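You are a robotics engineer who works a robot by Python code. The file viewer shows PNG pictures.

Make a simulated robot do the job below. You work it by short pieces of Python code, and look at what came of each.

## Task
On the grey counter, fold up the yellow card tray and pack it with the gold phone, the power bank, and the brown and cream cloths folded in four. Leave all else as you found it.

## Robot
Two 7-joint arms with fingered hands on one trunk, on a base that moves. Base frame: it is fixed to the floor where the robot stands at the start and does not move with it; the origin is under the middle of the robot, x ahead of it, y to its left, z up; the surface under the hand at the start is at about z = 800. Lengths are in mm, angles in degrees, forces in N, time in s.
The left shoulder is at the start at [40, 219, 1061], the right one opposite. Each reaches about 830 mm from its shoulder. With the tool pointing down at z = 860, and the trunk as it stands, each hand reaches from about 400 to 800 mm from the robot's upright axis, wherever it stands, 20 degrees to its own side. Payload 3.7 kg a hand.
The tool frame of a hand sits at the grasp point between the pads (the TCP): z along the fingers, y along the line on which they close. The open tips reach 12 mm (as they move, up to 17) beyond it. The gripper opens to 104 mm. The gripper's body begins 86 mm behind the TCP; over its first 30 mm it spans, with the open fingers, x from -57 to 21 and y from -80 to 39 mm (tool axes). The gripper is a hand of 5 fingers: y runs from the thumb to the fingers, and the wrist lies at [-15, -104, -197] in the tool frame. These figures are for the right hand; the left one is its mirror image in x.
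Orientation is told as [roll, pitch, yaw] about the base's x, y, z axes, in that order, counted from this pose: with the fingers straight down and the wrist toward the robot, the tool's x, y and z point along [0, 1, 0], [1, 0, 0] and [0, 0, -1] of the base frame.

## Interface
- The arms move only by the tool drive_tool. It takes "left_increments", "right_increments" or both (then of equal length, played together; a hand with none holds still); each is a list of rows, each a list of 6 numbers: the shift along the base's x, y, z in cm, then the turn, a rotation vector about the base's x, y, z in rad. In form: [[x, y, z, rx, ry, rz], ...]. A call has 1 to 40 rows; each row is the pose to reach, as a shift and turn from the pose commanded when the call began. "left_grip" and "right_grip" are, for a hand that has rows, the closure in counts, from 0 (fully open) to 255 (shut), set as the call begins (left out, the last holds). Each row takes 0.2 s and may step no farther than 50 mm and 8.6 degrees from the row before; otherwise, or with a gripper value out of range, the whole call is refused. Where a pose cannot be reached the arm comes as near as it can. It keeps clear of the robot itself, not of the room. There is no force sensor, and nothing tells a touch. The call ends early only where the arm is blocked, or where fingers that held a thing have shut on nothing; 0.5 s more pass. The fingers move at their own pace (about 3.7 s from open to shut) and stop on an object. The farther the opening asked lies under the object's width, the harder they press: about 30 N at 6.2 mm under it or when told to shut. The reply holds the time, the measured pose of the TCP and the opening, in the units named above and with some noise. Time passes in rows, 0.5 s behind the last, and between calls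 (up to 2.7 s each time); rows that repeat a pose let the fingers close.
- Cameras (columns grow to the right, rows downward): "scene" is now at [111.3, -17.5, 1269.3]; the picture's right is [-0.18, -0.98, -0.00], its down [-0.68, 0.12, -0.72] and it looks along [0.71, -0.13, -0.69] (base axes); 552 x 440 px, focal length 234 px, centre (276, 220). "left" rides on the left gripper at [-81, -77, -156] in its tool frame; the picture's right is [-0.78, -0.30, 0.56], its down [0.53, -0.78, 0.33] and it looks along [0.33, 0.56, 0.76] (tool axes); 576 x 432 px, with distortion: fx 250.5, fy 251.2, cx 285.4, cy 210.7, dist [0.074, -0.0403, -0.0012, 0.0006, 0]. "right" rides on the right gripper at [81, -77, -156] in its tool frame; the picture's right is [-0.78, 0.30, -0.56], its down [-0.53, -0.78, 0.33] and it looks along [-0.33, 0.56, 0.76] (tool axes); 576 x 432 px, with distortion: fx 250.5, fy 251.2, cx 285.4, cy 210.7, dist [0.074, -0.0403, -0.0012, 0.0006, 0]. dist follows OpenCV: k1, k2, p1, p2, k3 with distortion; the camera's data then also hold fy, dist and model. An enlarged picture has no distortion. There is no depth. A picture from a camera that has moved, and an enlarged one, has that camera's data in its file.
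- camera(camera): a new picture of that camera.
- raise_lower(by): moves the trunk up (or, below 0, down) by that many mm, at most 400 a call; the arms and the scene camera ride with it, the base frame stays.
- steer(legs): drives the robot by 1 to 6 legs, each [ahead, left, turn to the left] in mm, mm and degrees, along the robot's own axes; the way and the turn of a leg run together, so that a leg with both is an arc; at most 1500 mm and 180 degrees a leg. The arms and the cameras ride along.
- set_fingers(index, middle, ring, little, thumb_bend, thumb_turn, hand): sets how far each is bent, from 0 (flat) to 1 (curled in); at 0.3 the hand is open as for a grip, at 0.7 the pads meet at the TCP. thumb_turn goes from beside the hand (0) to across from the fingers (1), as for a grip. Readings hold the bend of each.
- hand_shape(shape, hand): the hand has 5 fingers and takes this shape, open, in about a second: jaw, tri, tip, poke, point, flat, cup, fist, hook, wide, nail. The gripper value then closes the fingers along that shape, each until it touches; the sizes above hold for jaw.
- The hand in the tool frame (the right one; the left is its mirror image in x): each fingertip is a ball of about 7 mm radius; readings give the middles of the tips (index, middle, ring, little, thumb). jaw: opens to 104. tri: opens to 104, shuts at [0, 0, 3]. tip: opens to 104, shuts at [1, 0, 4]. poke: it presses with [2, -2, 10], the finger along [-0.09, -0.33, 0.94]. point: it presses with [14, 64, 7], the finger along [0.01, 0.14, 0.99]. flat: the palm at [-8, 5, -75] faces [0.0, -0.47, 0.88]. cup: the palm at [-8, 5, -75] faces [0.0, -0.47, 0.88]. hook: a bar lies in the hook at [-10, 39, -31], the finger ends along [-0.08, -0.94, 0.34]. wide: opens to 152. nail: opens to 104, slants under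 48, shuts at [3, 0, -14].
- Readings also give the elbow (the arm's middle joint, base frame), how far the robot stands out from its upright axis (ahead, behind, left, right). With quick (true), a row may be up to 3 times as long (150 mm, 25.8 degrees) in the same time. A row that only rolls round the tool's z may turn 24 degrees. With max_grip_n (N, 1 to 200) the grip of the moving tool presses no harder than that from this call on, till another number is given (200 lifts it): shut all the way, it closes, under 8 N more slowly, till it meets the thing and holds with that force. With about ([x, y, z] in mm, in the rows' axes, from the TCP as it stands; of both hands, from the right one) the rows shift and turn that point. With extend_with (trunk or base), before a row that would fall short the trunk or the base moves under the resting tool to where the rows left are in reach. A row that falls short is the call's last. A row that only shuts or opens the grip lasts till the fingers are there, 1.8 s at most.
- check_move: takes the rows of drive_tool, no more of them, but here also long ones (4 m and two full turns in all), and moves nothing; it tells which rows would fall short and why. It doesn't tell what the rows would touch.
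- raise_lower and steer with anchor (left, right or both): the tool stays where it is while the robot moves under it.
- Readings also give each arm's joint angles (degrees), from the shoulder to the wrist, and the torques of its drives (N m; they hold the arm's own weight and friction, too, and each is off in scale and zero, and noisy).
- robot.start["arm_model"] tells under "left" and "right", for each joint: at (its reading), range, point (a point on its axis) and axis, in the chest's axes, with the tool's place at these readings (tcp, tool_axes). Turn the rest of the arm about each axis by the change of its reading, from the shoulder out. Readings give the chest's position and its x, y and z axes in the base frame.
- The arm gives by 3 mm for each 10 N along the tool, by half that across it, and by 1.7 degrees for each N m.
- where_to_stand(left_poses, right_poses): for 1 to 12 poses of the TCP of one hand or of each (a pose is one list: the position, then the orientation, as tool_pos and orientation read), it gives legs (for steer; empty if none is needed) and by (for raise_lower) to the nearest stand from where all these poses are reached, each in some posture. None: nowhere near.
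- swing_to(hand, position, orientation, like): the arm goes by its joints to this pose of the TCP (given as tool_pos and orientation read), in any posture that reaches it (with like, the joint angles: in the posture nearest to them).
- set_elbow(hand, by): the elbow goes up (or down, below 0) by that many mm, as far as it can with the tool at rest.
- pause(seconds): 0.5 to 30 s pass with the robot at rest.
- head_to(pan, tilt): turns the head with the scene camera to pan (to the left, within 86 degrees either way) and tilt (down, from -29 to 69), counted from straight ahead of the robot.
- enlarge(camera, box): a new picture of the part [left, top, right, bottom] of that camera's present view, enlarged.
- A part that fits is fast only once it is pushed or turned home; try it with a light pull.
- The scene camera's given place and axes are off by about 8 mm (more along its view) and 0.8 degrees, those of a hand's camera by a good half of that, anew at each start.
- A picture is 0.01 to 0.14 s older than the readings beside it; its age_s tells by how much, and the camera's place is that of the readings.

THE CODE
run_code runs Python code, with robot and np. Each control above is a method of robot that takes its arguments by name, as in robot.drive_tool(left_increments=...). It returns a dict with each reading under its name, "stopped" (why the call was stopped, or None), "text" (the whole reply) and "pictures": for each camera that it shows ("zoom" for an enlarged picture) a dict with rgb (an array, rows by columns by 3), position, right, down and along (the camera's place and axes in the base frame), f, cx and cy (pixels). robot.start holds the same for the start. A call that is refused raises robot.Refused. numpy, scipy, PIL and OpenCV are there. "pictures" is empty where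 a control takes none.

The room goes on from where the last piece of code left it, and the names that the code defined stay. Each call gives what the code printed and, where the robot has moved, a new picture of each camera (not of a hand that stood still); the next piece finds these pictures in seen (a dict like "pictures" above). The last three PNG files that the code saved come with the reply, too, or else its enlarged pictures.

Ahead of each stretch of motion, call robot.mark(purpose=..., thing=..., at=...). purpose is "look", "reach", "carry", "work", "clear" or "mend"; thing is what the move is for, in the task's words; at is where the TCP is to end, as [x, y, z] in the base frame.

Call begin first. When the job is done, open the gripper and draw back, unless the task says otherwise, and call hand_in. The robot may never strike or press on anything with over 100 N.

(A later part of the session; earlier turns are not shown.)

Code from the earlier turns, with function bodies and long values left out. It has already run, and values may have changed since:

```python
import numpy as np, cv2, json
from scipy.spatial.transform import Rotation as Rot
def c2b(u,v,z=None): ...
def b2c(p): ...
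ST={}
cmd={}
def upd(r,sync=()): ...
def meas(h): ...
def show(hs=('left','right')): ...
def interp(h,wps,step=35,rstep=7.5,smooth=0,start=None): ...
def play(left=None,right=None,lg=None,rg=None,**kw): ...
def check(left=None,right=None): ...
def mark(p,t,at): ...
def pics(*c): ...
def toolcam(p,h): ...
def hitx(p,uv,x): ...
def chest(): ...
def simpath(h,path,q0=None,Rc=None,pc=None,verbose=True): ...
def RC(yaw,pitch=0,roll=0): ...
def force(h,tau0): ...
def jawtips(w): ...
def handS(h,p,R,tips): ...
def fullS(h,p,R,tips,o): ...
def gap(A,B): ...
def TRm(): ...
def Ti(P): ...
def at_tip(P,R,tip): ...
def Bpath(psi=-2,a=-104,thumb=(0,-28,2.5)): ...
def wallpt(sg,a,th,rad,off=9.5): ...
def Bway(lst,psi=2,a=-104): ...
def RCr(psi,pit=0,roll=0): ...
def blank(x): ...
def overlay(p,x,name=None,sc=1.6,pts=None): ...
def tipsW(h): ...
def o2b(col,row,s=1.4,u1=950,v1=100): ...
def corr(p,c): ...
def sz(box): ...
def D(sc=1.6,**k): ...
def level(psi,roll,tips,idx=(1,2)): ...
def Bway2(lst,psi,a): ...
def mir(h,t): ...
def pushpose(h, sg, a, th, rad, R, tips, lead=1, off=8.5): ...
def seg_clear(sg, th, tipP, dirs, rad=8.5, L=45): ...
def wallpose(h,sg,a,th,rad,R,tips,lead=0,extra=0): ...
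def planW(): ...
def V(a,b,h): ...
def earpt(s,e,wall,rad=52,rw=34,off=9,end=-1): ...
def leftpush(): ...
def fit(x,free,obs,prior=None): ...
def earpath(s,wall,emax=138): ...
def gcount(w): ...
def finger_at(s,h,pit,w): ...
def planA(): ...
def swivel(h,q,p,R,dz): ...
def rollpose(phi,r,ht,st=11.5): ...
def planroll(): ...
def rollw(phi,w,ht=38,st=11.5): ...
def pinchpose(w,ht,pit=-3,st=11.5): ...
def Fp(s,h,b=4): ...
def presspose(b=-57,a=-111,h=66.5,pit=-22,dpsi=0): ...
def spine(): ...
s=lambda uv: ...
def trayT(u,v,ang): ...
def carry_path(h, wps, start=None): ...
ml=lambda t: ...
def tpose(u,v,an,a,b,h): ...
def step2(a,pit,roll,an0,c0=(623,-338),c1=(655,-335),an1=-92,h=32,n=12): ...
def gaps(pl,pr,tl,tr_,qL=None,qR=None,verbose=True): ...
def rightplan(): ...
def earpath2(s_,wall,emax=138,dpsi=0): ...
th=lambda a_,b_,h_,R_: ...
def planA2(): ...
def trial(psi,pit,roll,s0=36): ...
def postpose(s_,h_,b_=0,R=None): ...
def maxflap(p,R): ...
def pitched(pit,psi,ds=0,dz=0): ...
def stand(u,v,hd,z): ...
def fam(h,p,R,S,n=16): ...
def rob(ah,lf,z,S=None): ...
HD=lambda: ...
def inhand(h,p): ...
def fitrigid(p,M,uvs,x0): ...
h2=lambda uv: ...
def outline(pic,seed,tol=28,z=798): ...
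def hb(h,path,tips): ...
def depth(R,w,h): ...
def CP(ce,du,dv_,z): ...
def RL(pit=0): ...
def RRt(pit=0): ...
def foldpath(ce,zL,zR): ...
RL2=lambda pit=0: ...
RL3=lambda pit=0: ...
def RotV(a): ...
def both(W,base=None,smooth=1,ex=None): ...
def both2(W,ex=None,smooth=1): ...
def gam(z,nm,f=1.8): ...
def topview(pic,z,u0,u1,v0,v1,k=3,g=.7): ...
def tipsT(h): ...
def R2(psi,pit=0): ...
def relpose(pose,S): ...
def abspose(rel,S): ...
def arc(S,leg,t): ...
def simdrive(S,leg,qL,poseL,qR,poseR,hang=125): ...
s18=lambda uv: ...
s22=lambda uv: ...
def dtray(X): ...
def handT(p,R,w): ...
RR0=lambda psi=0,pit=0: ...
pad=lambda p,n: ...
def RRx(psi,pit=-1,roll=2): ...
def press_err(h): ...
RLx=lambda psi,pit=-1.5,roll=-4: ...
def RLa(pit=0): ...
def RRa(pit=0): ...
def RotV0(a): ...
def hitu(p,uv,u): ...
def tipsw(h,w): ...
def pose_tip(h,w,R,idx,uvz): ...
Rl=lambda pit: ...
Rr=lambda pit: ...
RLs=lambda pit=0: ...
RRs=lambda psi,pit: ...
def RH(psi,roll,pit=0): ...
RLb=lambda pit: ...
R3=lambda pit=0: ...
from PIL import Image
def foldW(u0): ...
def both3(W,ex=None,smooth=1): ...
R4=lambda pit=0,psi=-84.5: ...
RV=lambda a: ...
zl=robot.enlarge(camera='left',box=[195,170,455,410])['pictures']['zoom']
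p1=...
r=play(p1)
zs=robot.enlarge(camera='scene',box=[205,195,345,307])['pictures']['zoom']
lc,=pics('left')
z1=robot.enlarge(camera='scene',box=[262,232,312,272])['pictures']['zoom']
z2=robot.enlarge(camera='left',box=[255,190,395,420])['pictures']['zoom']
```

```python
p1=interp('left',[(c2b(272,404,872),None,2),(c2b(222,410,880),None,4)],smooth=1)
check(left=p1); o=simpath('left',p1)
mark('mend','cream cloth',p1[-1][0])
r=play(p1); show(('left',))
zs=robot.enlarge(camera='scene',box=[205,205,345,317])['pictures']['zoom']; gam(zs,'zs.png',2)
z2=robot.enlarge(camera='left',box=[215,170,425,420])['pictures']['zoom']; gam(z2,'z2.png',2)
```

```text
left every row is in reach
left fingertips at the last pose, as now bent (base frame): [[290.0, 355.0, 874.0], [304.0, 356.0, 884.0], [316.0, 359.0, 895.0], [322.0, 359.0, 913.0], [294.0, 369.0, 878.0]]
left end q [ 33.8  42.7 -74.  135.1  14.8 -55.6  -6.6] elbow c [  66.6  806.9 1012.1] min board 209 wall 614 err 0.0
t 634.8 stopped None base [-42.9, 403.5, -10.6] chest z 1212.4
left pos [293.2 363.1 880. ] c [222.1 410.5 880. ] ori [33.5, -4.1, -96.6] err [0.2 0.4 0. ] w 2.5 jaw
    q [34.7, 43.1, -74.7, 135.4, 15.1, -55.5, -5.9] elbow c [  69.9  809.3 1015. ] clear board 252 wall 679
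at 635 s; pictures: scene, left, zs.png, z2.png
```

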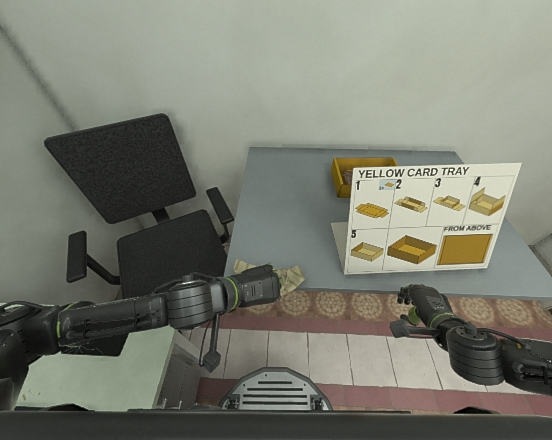

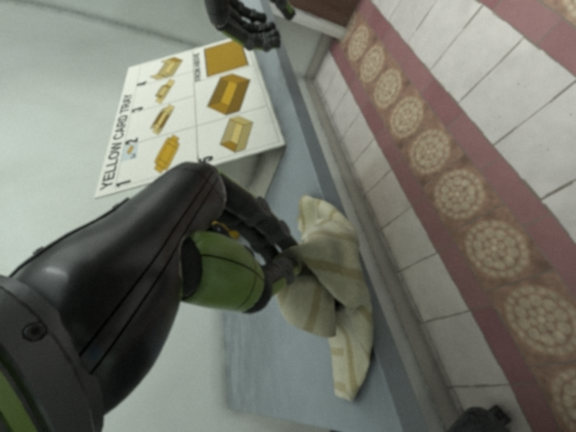

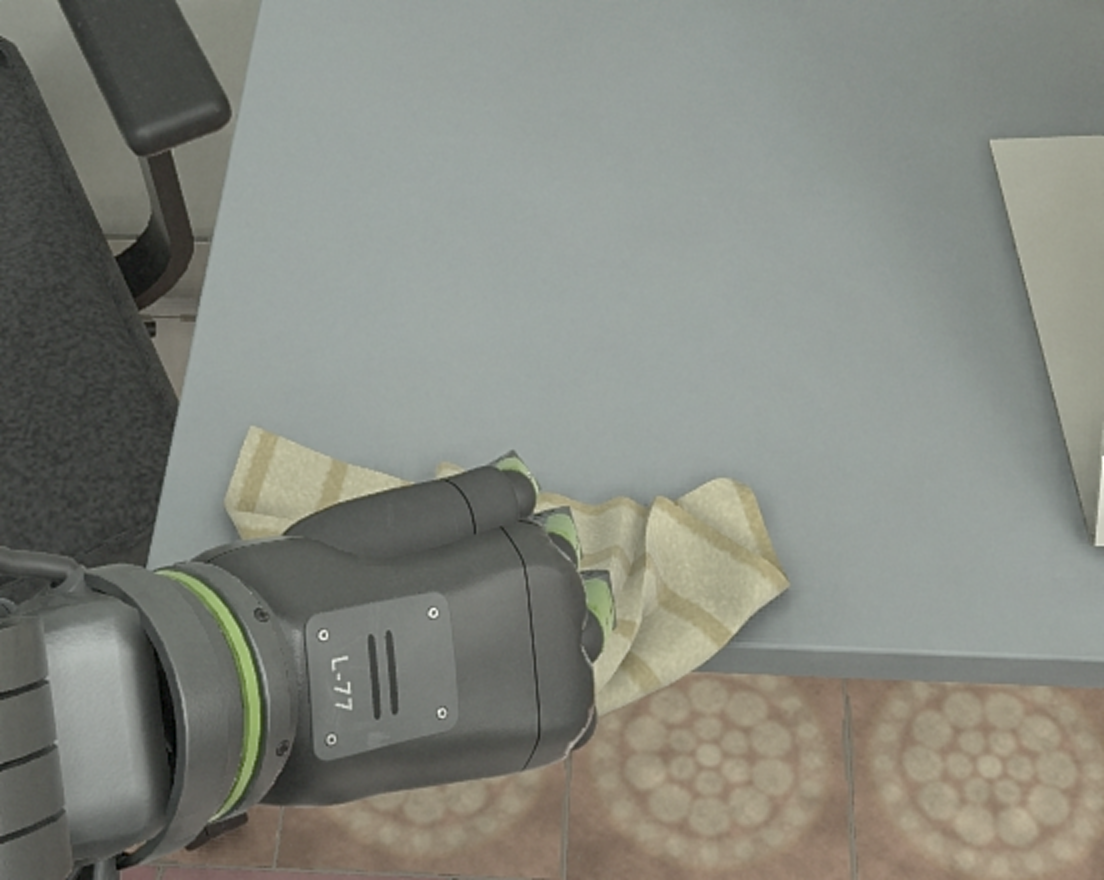

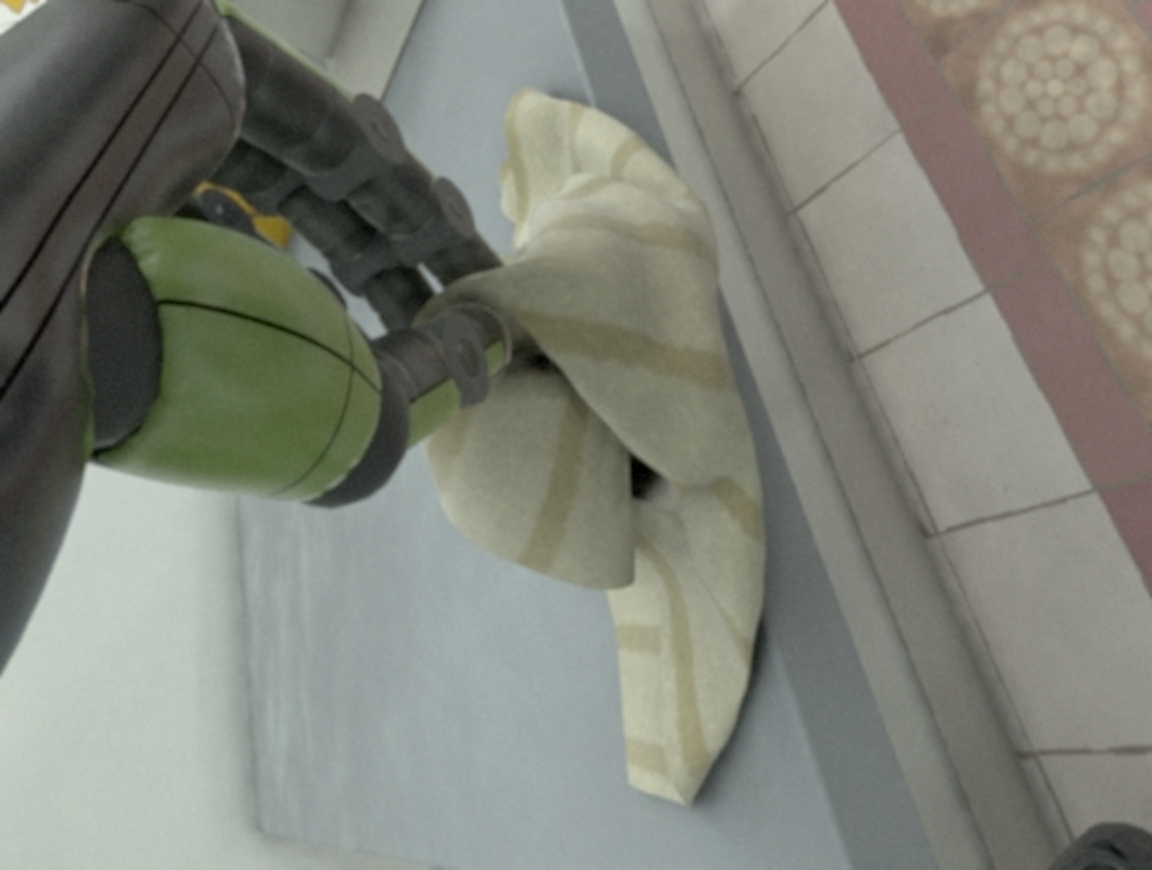

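```python
p1=interp('left',[(c2b(315,404,884),None,6)],smooth=0)
mark('mend','cream cloth',p1[-1][0])
r=play(p1); show(('left',))
zs=robot.enlarge(camera='scene',box=[215,205,335,301])['pictures']['zoom']; gam(zs,'zs.png',2)
z2=robot.enlarge(camera='left',box=[215,170,425,420])['pictures']['zoom']; gam(z2,'z2.png',2)
Image.fromarray(topview(zs,801,260,460,270,520,k=3.6)).save('tv.png')
```

```text
t 636.7 stopped None base [-42.9, 403.5, -10.6] chest z 1212.3
left pos [383.9 339.7 884.5] c [315.6 404.  884.5] ori [33.8, -4.1, -96.7] err [ 0.6 -0.1  0.5] w 2.5 jaw
    q [45.7, 39.4, -73.2, 119.9, 30.6, -47.6, -13.9] elbow c [ 114.4  792.3 1037.1] clear board 206 wall 586
at 637 s; pictures: scene, left, zs.png, z2.png, tv.png
```

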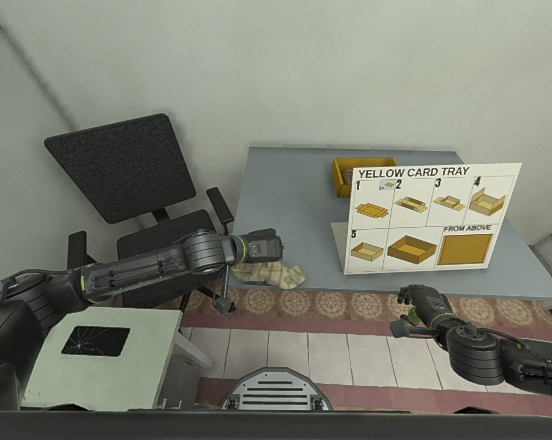

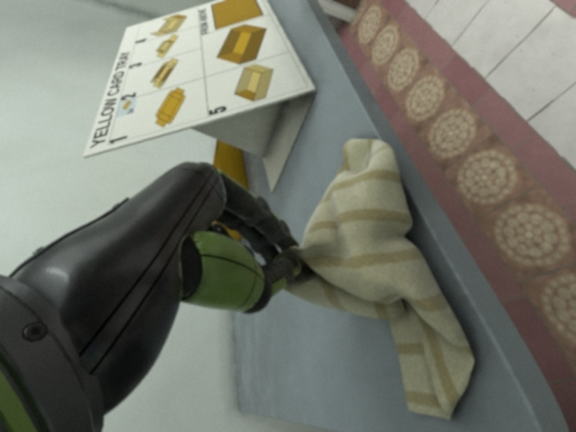

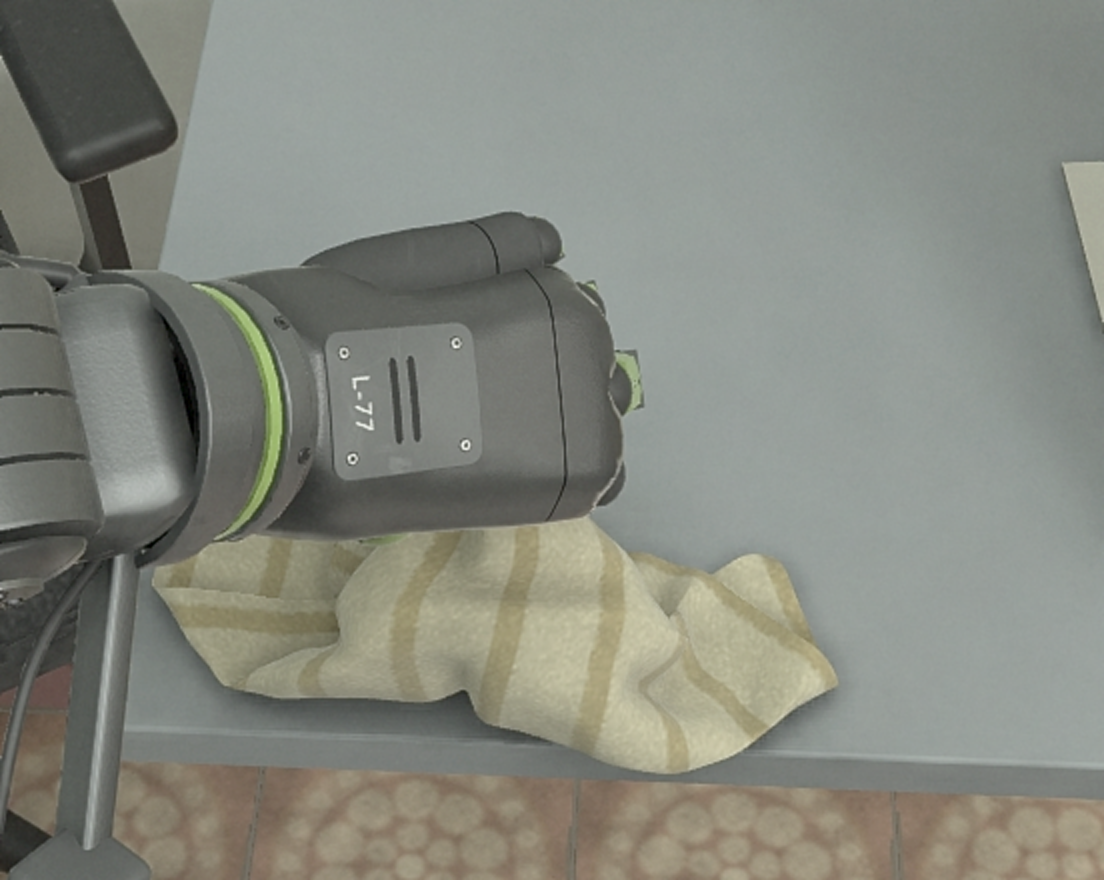

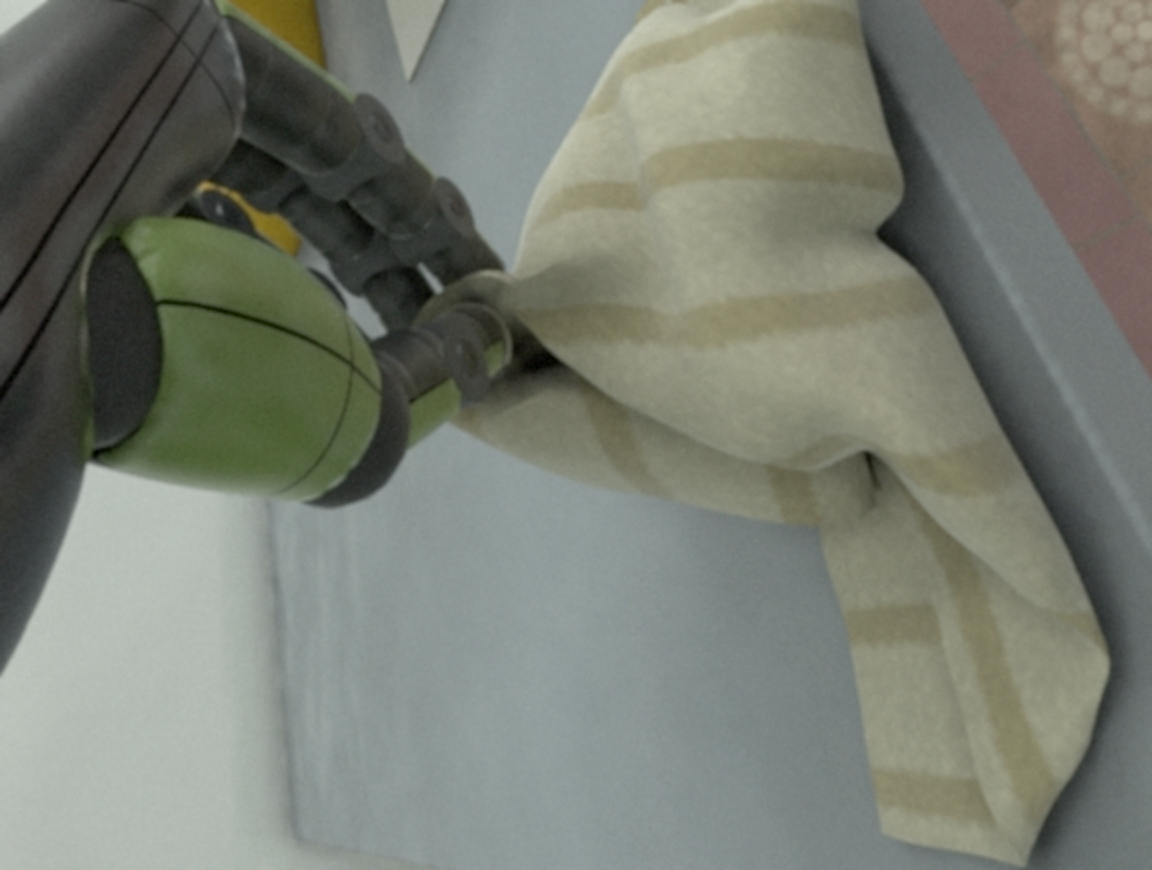

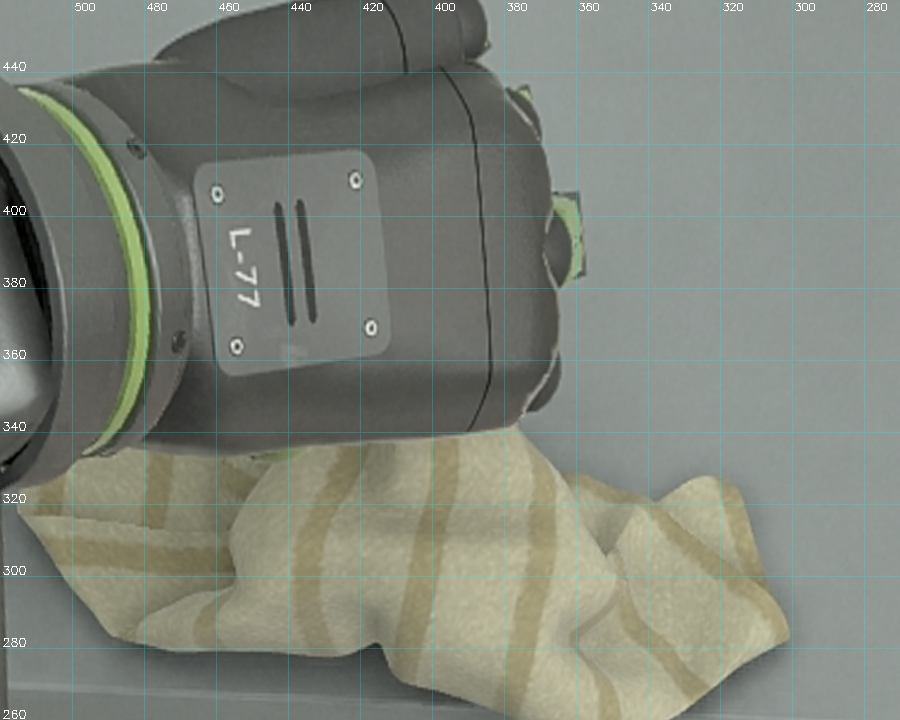

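```python
RP=RCr(10,18,0)
Lb=(c2b(222,415,878),cmd['left'][1])
pl=interp('left',[(Lb[0],None,6)])
tipI=np.array([6,22,3.5])
def tcp_for(tip_c,R,tip=tipI): return c2b(*tip_c)-R@tip
hv=(tcp_for((310,317,850),RP),RP)
pr=interp('right',[(c2b(215,175,850),None),(c2b(268,262,868),RCr(6,10,0)),hv],step=30,rstep=6,smooth=1)
pr=[cmd['right']]*1+pr
print(len(pr),b2c(hv[0]))
check(left=pl,right=pr); gaps(pl,pr+[(tcp_for((309,318,805),RP),RP)],jawtips(3),jawtips(30)); print(hb('right',pr,jawtips(30)))
```

```text
13 [291.5 307.6 860.1]
left every row is in reach
left fingertips at the last pose, as now bent (base frame): [[291.0, 360.0, 872.0], [304.0, 361.0, 882.0], [317.0, 364.0, 893.0], [322.0, 364.0, 911.0], [295.0, 374.0, 876.0]]
right every row is in reach
right fingertips at the last pose, as now bent (base frame): [[360.0, 255.0, 850.0], [360.0, 238.0, 850.0], [362.0, 222.0, 854.0], [367.0, 207.0, 864.0], [323.0, 249.0, 863.0]]
left end q [ 33.9  44.  -74.3 135.2  14.7 -54.4  -6.4] elbow c [  64.6  812.1 1015.5] min board 211 wall 600 err 0.0
right end q [ 68.9  32.3 -98.7 106.8  47.9 -70.4  73.6] elbow c [ 179.6   13.8 1110. ] min board 64 wall 557 err 0.0
gaps [226, 197, 168, 141, 115, 91, 82, 73, 66, 60, 53, 44, 43, 3]
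37.188358554028056
at 637 s; pictures: scene
```

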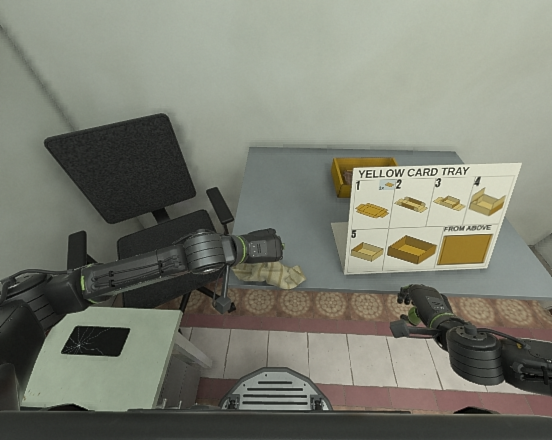

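```python
for psi,pit in((10,18),(0,18),(0,24),(-10,22),(-10,15)):
    RP=RCr(psi,pit,0)
    ps=[(tcp_for(x,RP),RP) for x in((309,318,850),(309,318,805),(350,312,805),(395,305,805))]
    print(psi,pit,end=' '); gaps([(c2b(218,418,870),cmd['left'][1])],ps,jawtips(3),jawtips(30),qR=[68.9,32.3,-98.7,106.8,47.9,-70.4,73.6],verbose=False); print('   board',hb('right',ps,jawtips(30))); o=simpath('right',ps,q0=[68.9,32.3,-98.7,106.8,47.9,-70.4,73.6])
```

```text
10 18 gaps [51, 12, 44, 85]
   board 40.60349689716716
right end q [ 71.5  28.1 -96.7  87.7  57.1 -63.5  58.5] elbow c [ 194.4   34.6 1119.4] min board 37 wall 472 err 0.0
0 18 gaps [56, 20, 54, 96]
   board 48.22564301556304
right end q [ 70.4  27.2 -95.3  88.2  54.2 -68.   69.5] elbow c [ 194.7   39.5 1113.7] min board 41 wall 476 err 0.0
0 24 gaps [71, 39, 75, 117]
   board 38.593198715568576
right end q [ 71.1  25.  -94.1  82.2  62.4 -69.7  62.9] elbow c [ 200.4   50.5 1115.9] min board 41 wall 465 err 0.0
-10 22 gaps [74, 45, 81, 117]
   board 50.07753227153984
right end q [ 69.7  25.  -92.9  84.5  57.6 -72.9  75.5] elbow c [ 198.2   50.7 1109.4] min board 44 wall 473 err 0.1
-10 15 gaps [55, 22, 57, 92]
   board 50.76021108283652
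right end q [ 69.   26.4 -94.8  90.5  48.2 -72.6  83. ] elbow c [ 193.9   43.5 1106.6] min board 46 wall 485 err 0.0
at 637 s; pictures: none, as the robot has not moved
```

```python
RP=RCr(-8,22,0)
pl=interp('left',[(c2b(220,416,874),None,6)])
hv=(tcp_for((312,316,845),RP),RP)
pr=[cmd['right']]+interp('right',[(c2b(215,175,850),None),(c2b(262,262,868),RCr(-6,10,0)),hv],step=30,rstep=6,smooth=1)
check(left=pl,right=pr); gaps(pl,pr,jawtips(3),jawtips(30)); print(hb('right',pr,jawtips(30)))
mark('mend','cream cloth',hv[0])
r=play(pl,pr,rg=gcount(30)); show()
rc,=pics('right'); gam(rc,'rc.png',2)
Image.fromarray(topview(rc,798,250,400,270,420,k=5.5)).save('tr.png')
```

```text
left every row is in reach
left fingertips at the last pose, as now bent (base frame): [[289.0, 361.0, 868.0], [303.0, 362.0, 878.0], [315.0, 366.0, 889.0], [321.0, 365.0, 907.0], [293.0, 375.0, 872.0]]
right every row is in reach
right fingertips at the last pose, as now bent (base frame): [[362.0, 255.0, 845.0], [356.0, 238.0, 845.0], [353.0, 222.0, 849.0], [355.0, 206.0, 859.0], [326.0, 260.0, 861.0]]
left end q [ 33.1  44.2 -74.5 135.1  13.8 -53.9  -6.4] elbow c [  61.3  813.1 1014.3] min board 212 wall 600 err 0.0
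right end q [ 69.1  30.8 -90.5 107.3  54.4 -83.8  86.7] elbow c [ 184.8   21.5 1112. ] min board 69 wall 555 err 0.0
gaps [226, 197, 169, 141, 116, 92, 78, 66, 56, 51, 50, 55, 67]
45.20486928621016
t 640.4 stopped None base [-42.9, 403.5, -10.6] chest z 1211.8
left pos [292.7 369.4 874. ] c [220.5 416.6 874. ] ori [33.8, -4.1, -96.7] err [0.6 0.5 0. ] w 2.5 jaw
    q [32.7, 44.3, -74.1, 135.6, 13.9, -54.2, -6.7] elbow c [  60.8  813.6 1013. ] clear board 257 wall 680
right pos [344.7 254.4 856.1] c [292.6 313.  856.1] ori [0.2, 22.0, -18.6] err [ 0.3  0.2 -0.4] w 29.9 jaw
    q [70.3, 31.1, -91.8, 108.2, 55.0, -83.1, 88.0] elbow c [ 186.3   20.5 1117. ] clear board 73 wall 556
at 640 s; pictures: scene, right, left, rc.png, tr.png
```

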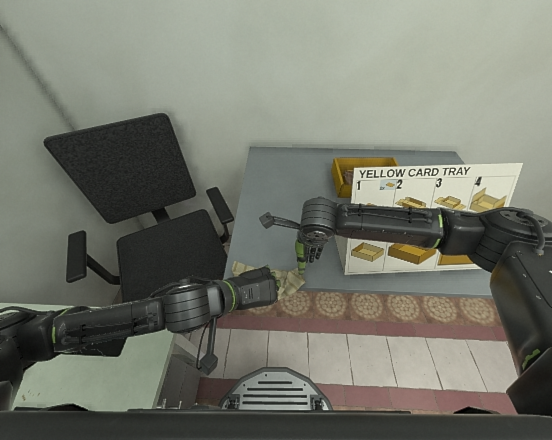

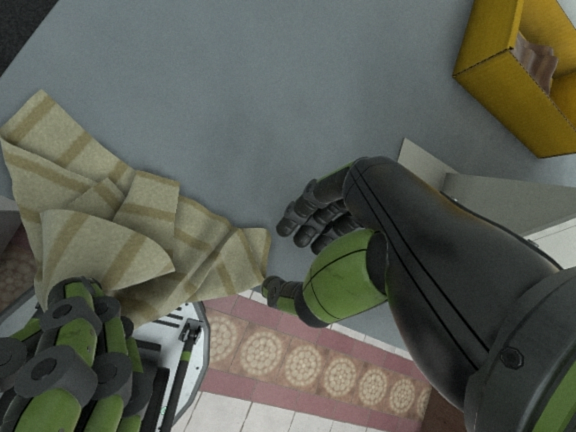

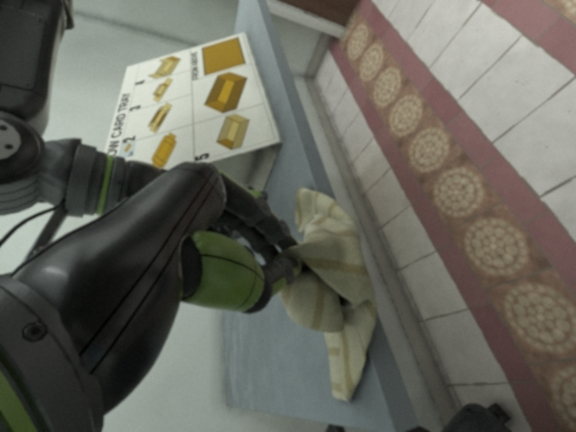

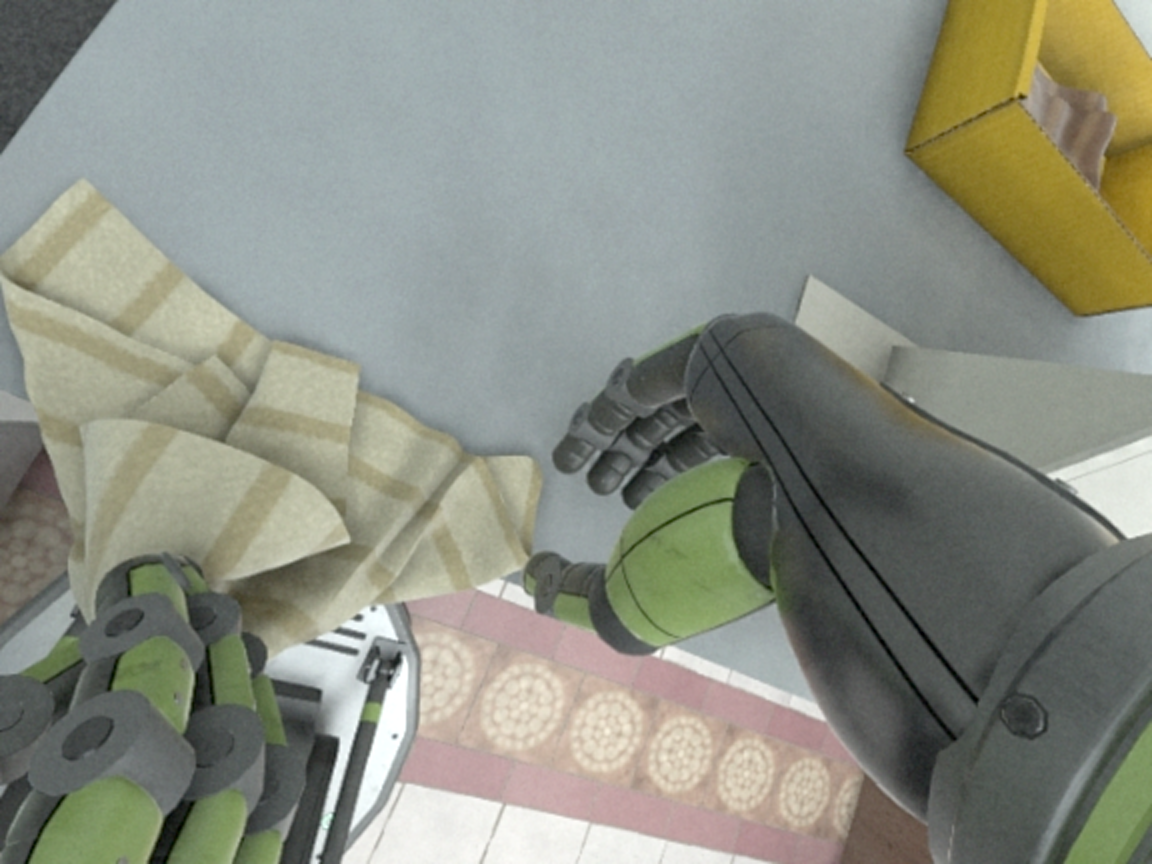

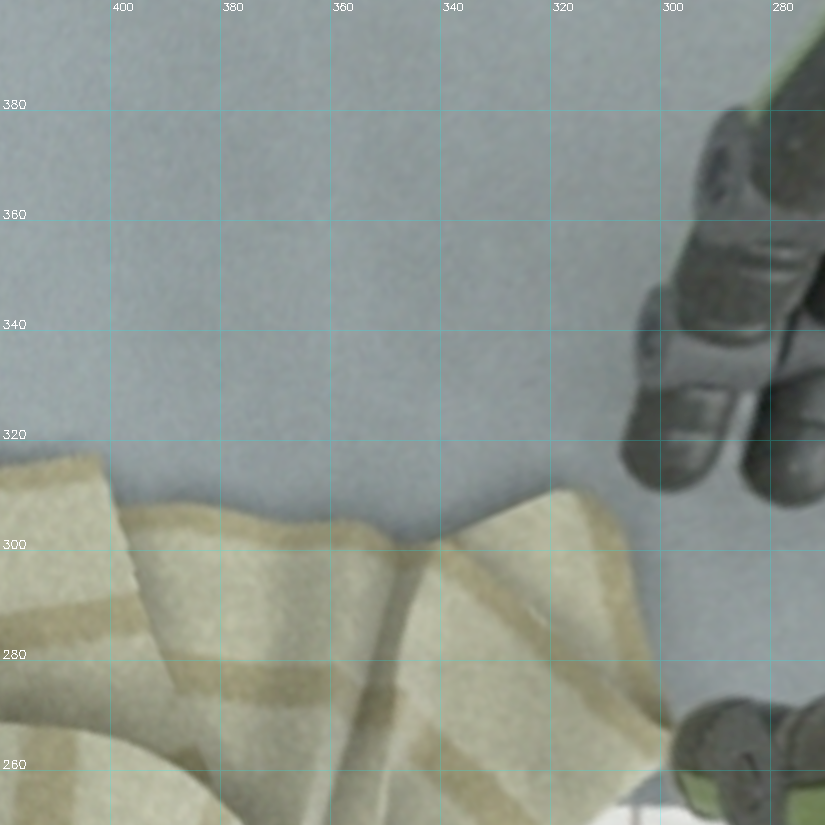

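```python
z1=robot.enlarge(camera='right',box=[190,205,300,305])['pictures']['zoom']; gam(z1,'z1.png',2)
z2=robot.enlarge(camera='right',box=[0,80,290,340])['pictures']['zoom']; gam(z2,'z2.png',2)
```

```text
at 640 s; pictures: z1.png, z2.png
```

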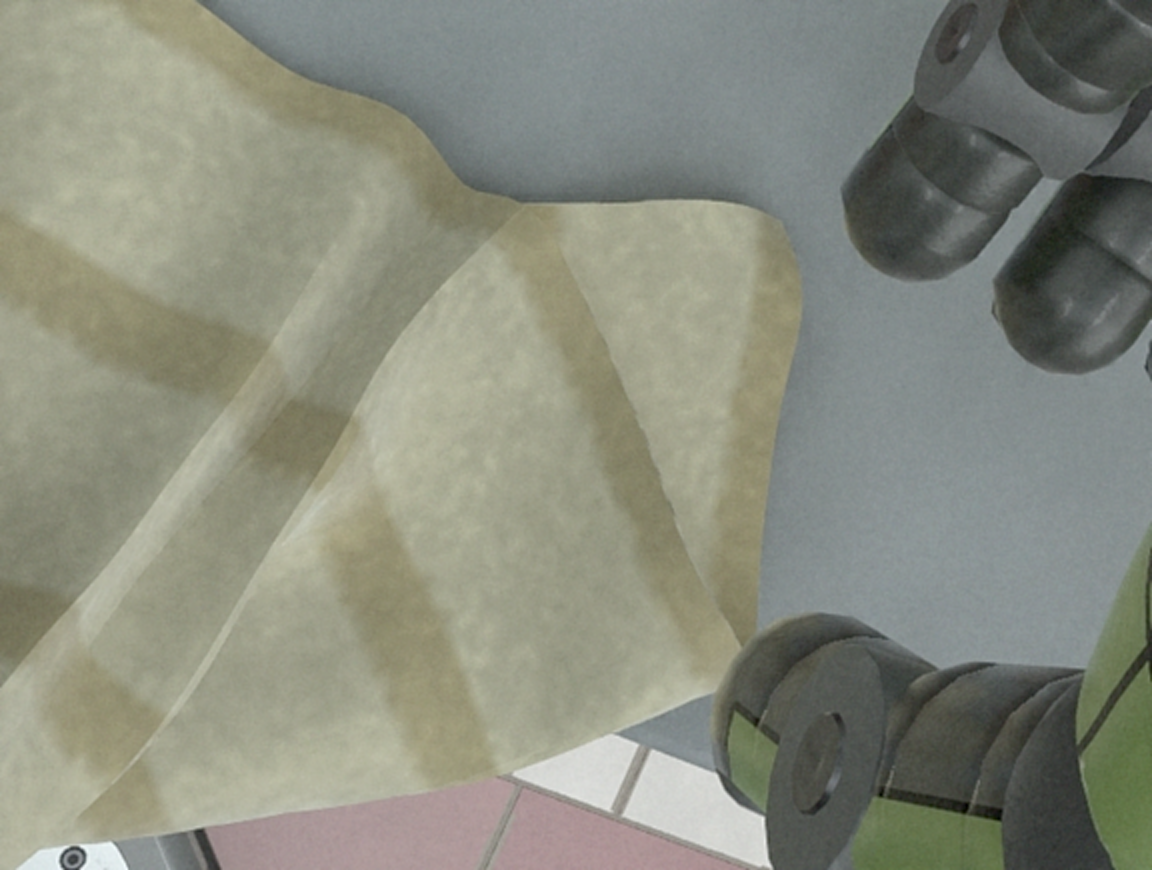

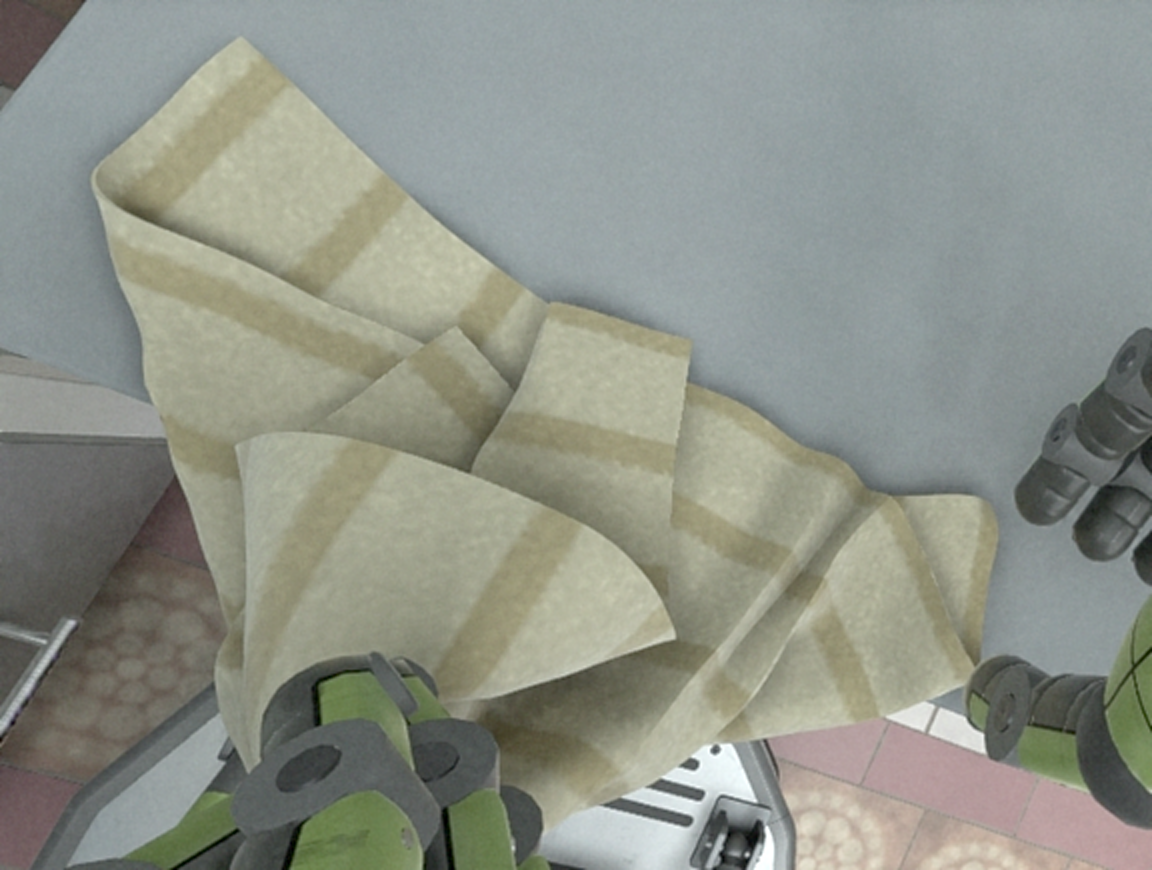

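```python
tipI=np.array(ST['right_fingertips'][0]); print(tipI)
pr=interp('right',[(tcp_for((300,317,815),RP,tipI),RP,2),(tcp_for((299,317,803.6),RP,tipI),RP,2)])
mark('mend','cream cloth',tcp_for((372,308,804),RP,tipI))
r=play(right=pr); print('press',press_err('right'))
P,R=meas('right'); print([b2c(P+R@np.array(t)).round(1).tolist() for t in ST['right_fingertips']])
if 1<press_err('right')<4.5:
    pr=interp('right',[(tcp_for((370,308,803.6),RP,tipI),RP,7)])
    r=play(right=pr); print('press',press_err('right'),meas('right')[0]-cmd['right'][0])
rc,=pics('right'); gam(rc,'rc.png',2)
Image.fromarray(topview(rc,798,250,420,270,440,k=5)).save('tr.png')
```

```text
[ 6.4 22.   3.9]
press 1.142637912039504
[[298.5, 316.6, 806.7], [298.4, 299.1, 805.5], [298.0, 283.5, 808.8], [300.9, 267.7, 818.2], [257.8, 317.3, 822.8]]
press 2.142637912039504 [0.6 0.8 2.1]
at 644 s; pictures: scene, right, rc.png, tr.png
```

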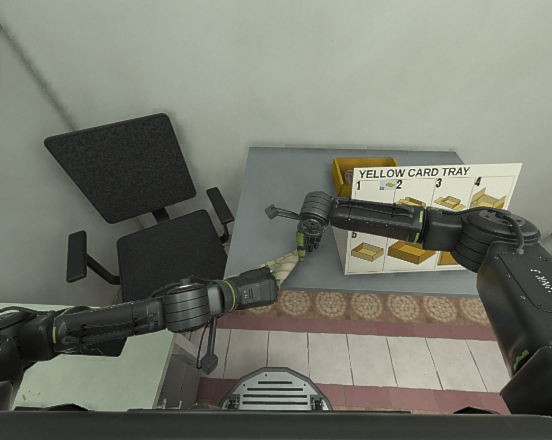

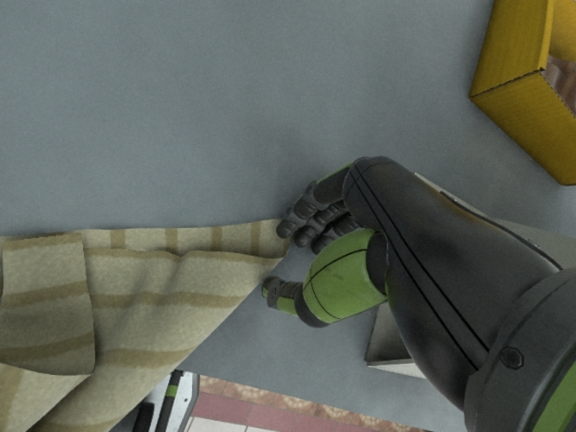

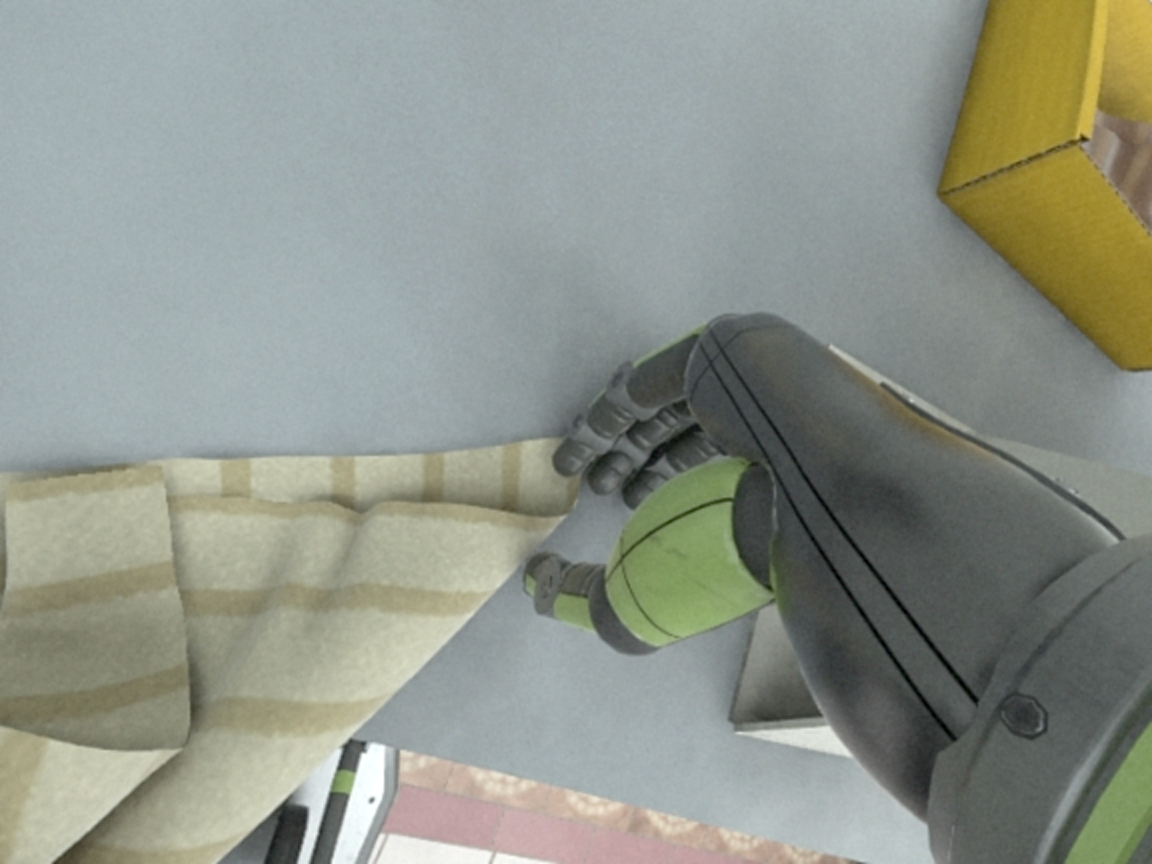

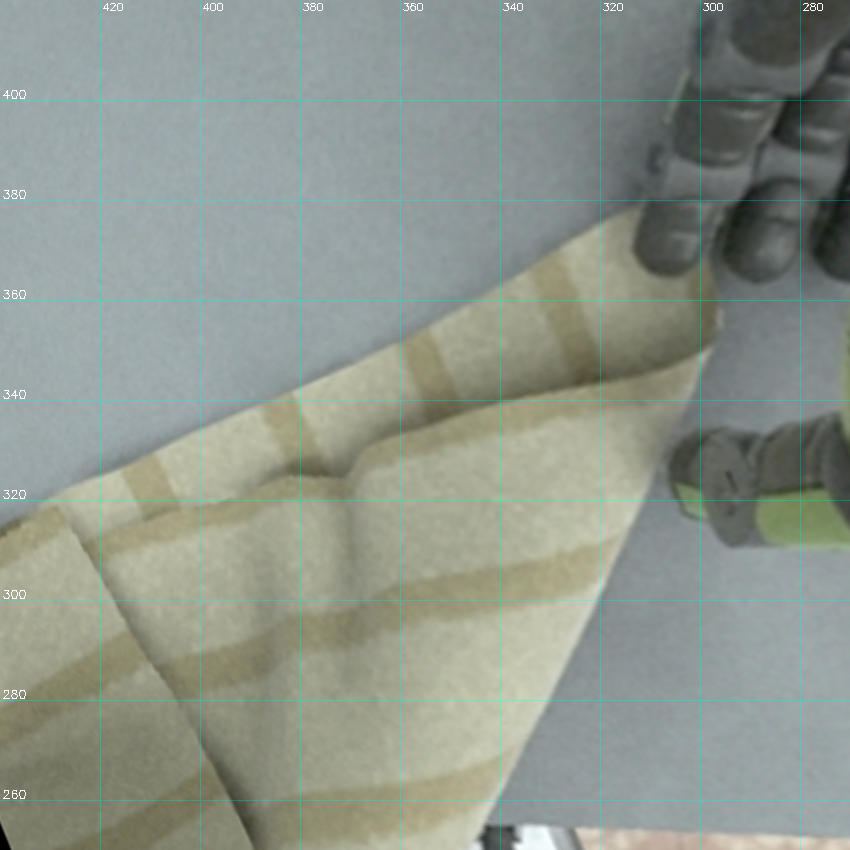

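```python
z2=robot.enlarge(camera='left',box=[215,150,455,432])['pictures']['zoom']; gam(z2,'z2.png',2)
zs=robot.enlarge(camera='scene',box=[205,225,335,329])['pictures']['zoom']; gam(zs,'zs.png',2)
z1=robot.enlarge(camera='right',box=[0,180,300,432])['pictures']['zoom']; gam(z1,'z1.png',2)
```

```text
at 644 s; pictures: z2.png, zs.png, z1.png
```

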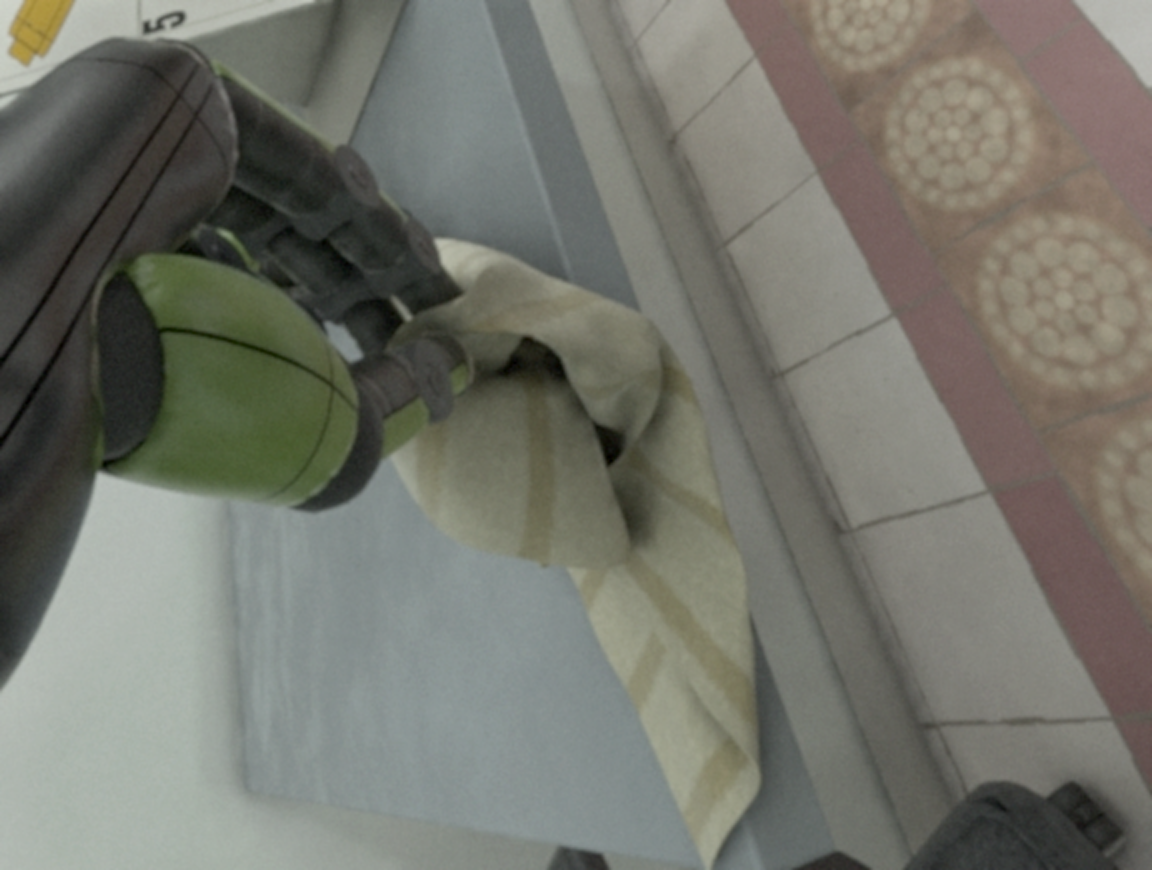

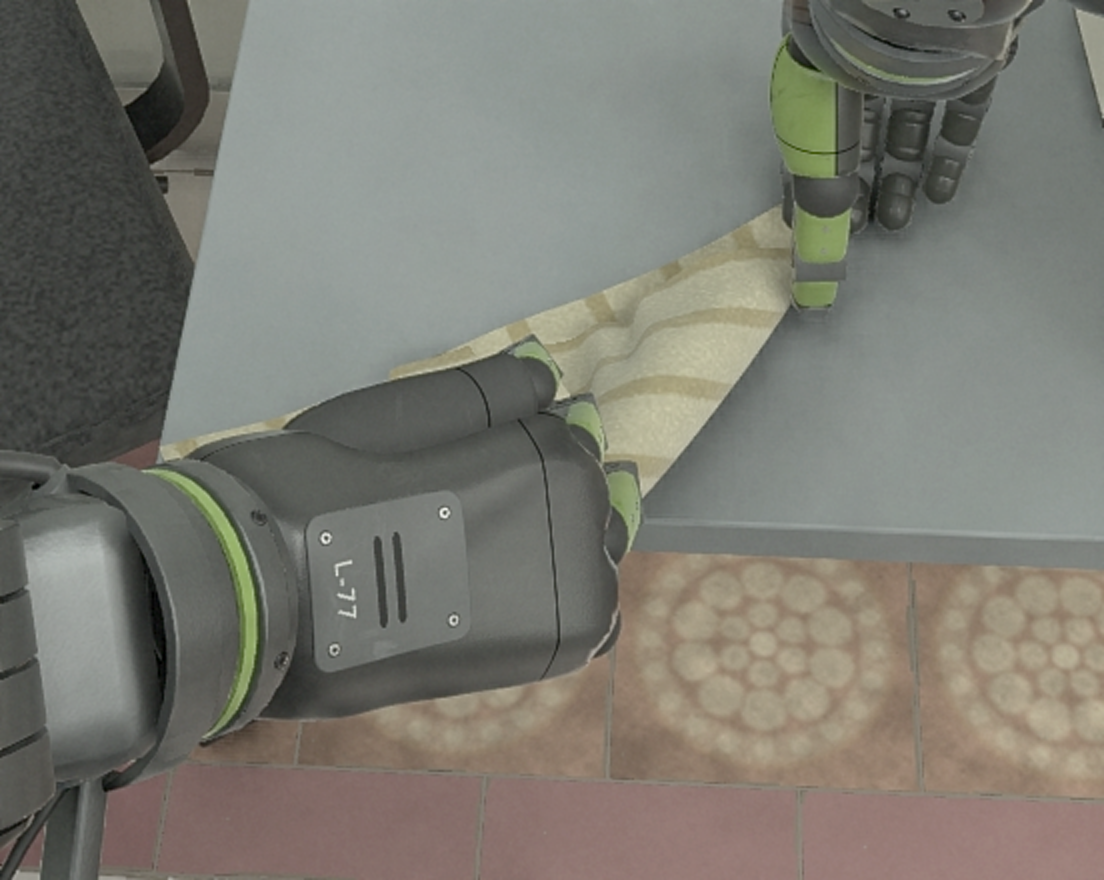

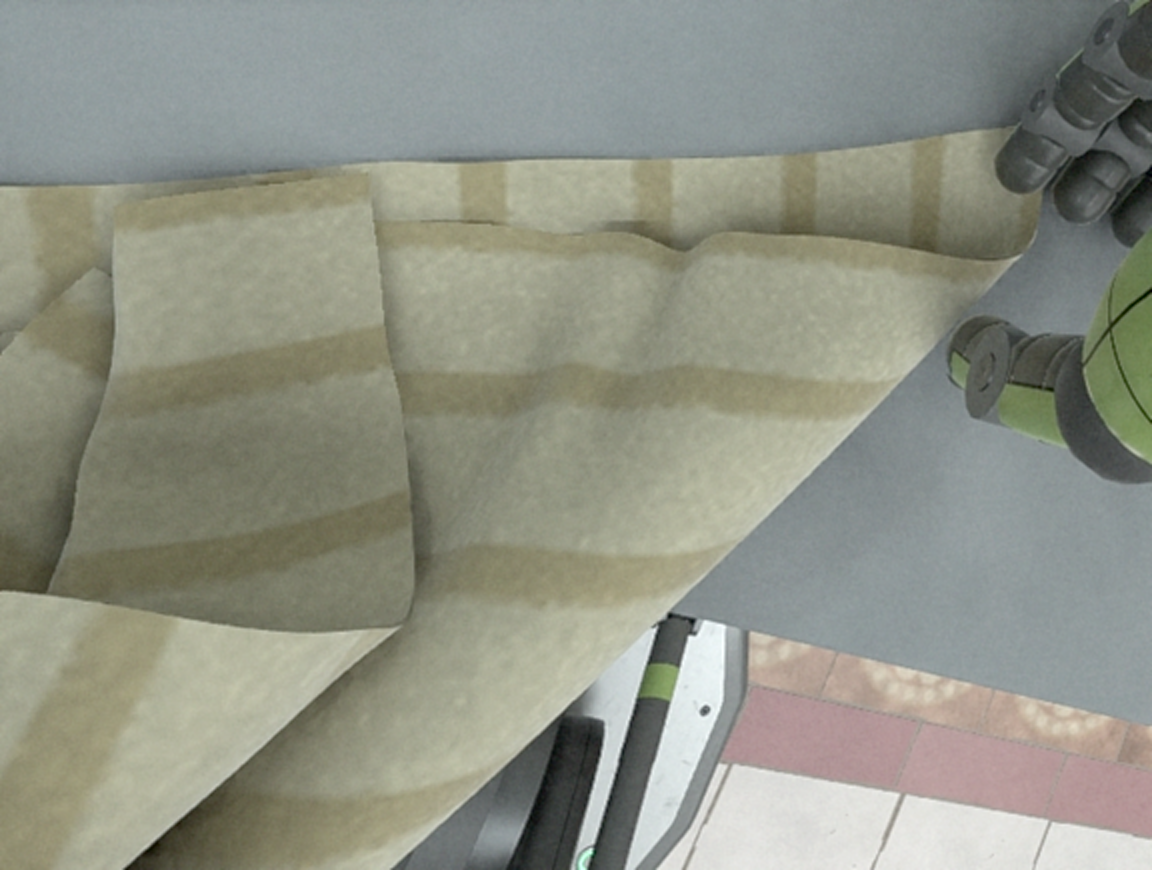

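```python
pr=interp('right',[(tcp_for((446,298,803.8),RP,tipI),RP,8)])
pl=interp('left',[(c2b(262,410,868),RV(30)@R4(),4),(c2b(300,403,842),RV(24)@R4(),4)],smooth=1)
check(left=pl,right=pr); gaps(pl,pr,jawtips(3),jawtips(30)); print(hb('right',pr,jawtips(30)))
print([round(np.linalg.norm(a[0]-(b[0]+RP@tipI))) for a,b in zip(pl,pr)])
```

```text
left every row is in reach
left fingertips at the last pose, as now bent (base frame): [[364.0, 334.0, 836.0], [380.0, 335.0, 844.0], [394.0, 338.0, 852.0], [403.0, 337.0, 869.0], [369.0, 348.0, 840.0]]
right every row is in reach
right fingertips at the last pose, as now bent (base frame): [[492.0, 211.0, 804.0], [487.0, 194.0, 804.0], [485.0, 179.0, 807.0], [486.0, 163.0, 817.0], [452.0, 218.0, 821.0]]
left end q [ 45.9  37.5 -75.3 113.   41.9 -46.1 -16.8] elbow c [ 118.3  784.6 1032.8] min board 198 wall 583 err 0.0
right end q [ 70.6  20.6 -91.3  69.9  61.8 -68.9  63. ] elbow c [ 207.9   75.1 1112.1] min board 21 wall 421 err 0.0
gaps [92, 89, 87, 85, 85, 86, 87, 89]
22.54203577662865
[196, 195, 194, 192, 190, 188, 186, 184]
at 644 s; pictures: scene
```

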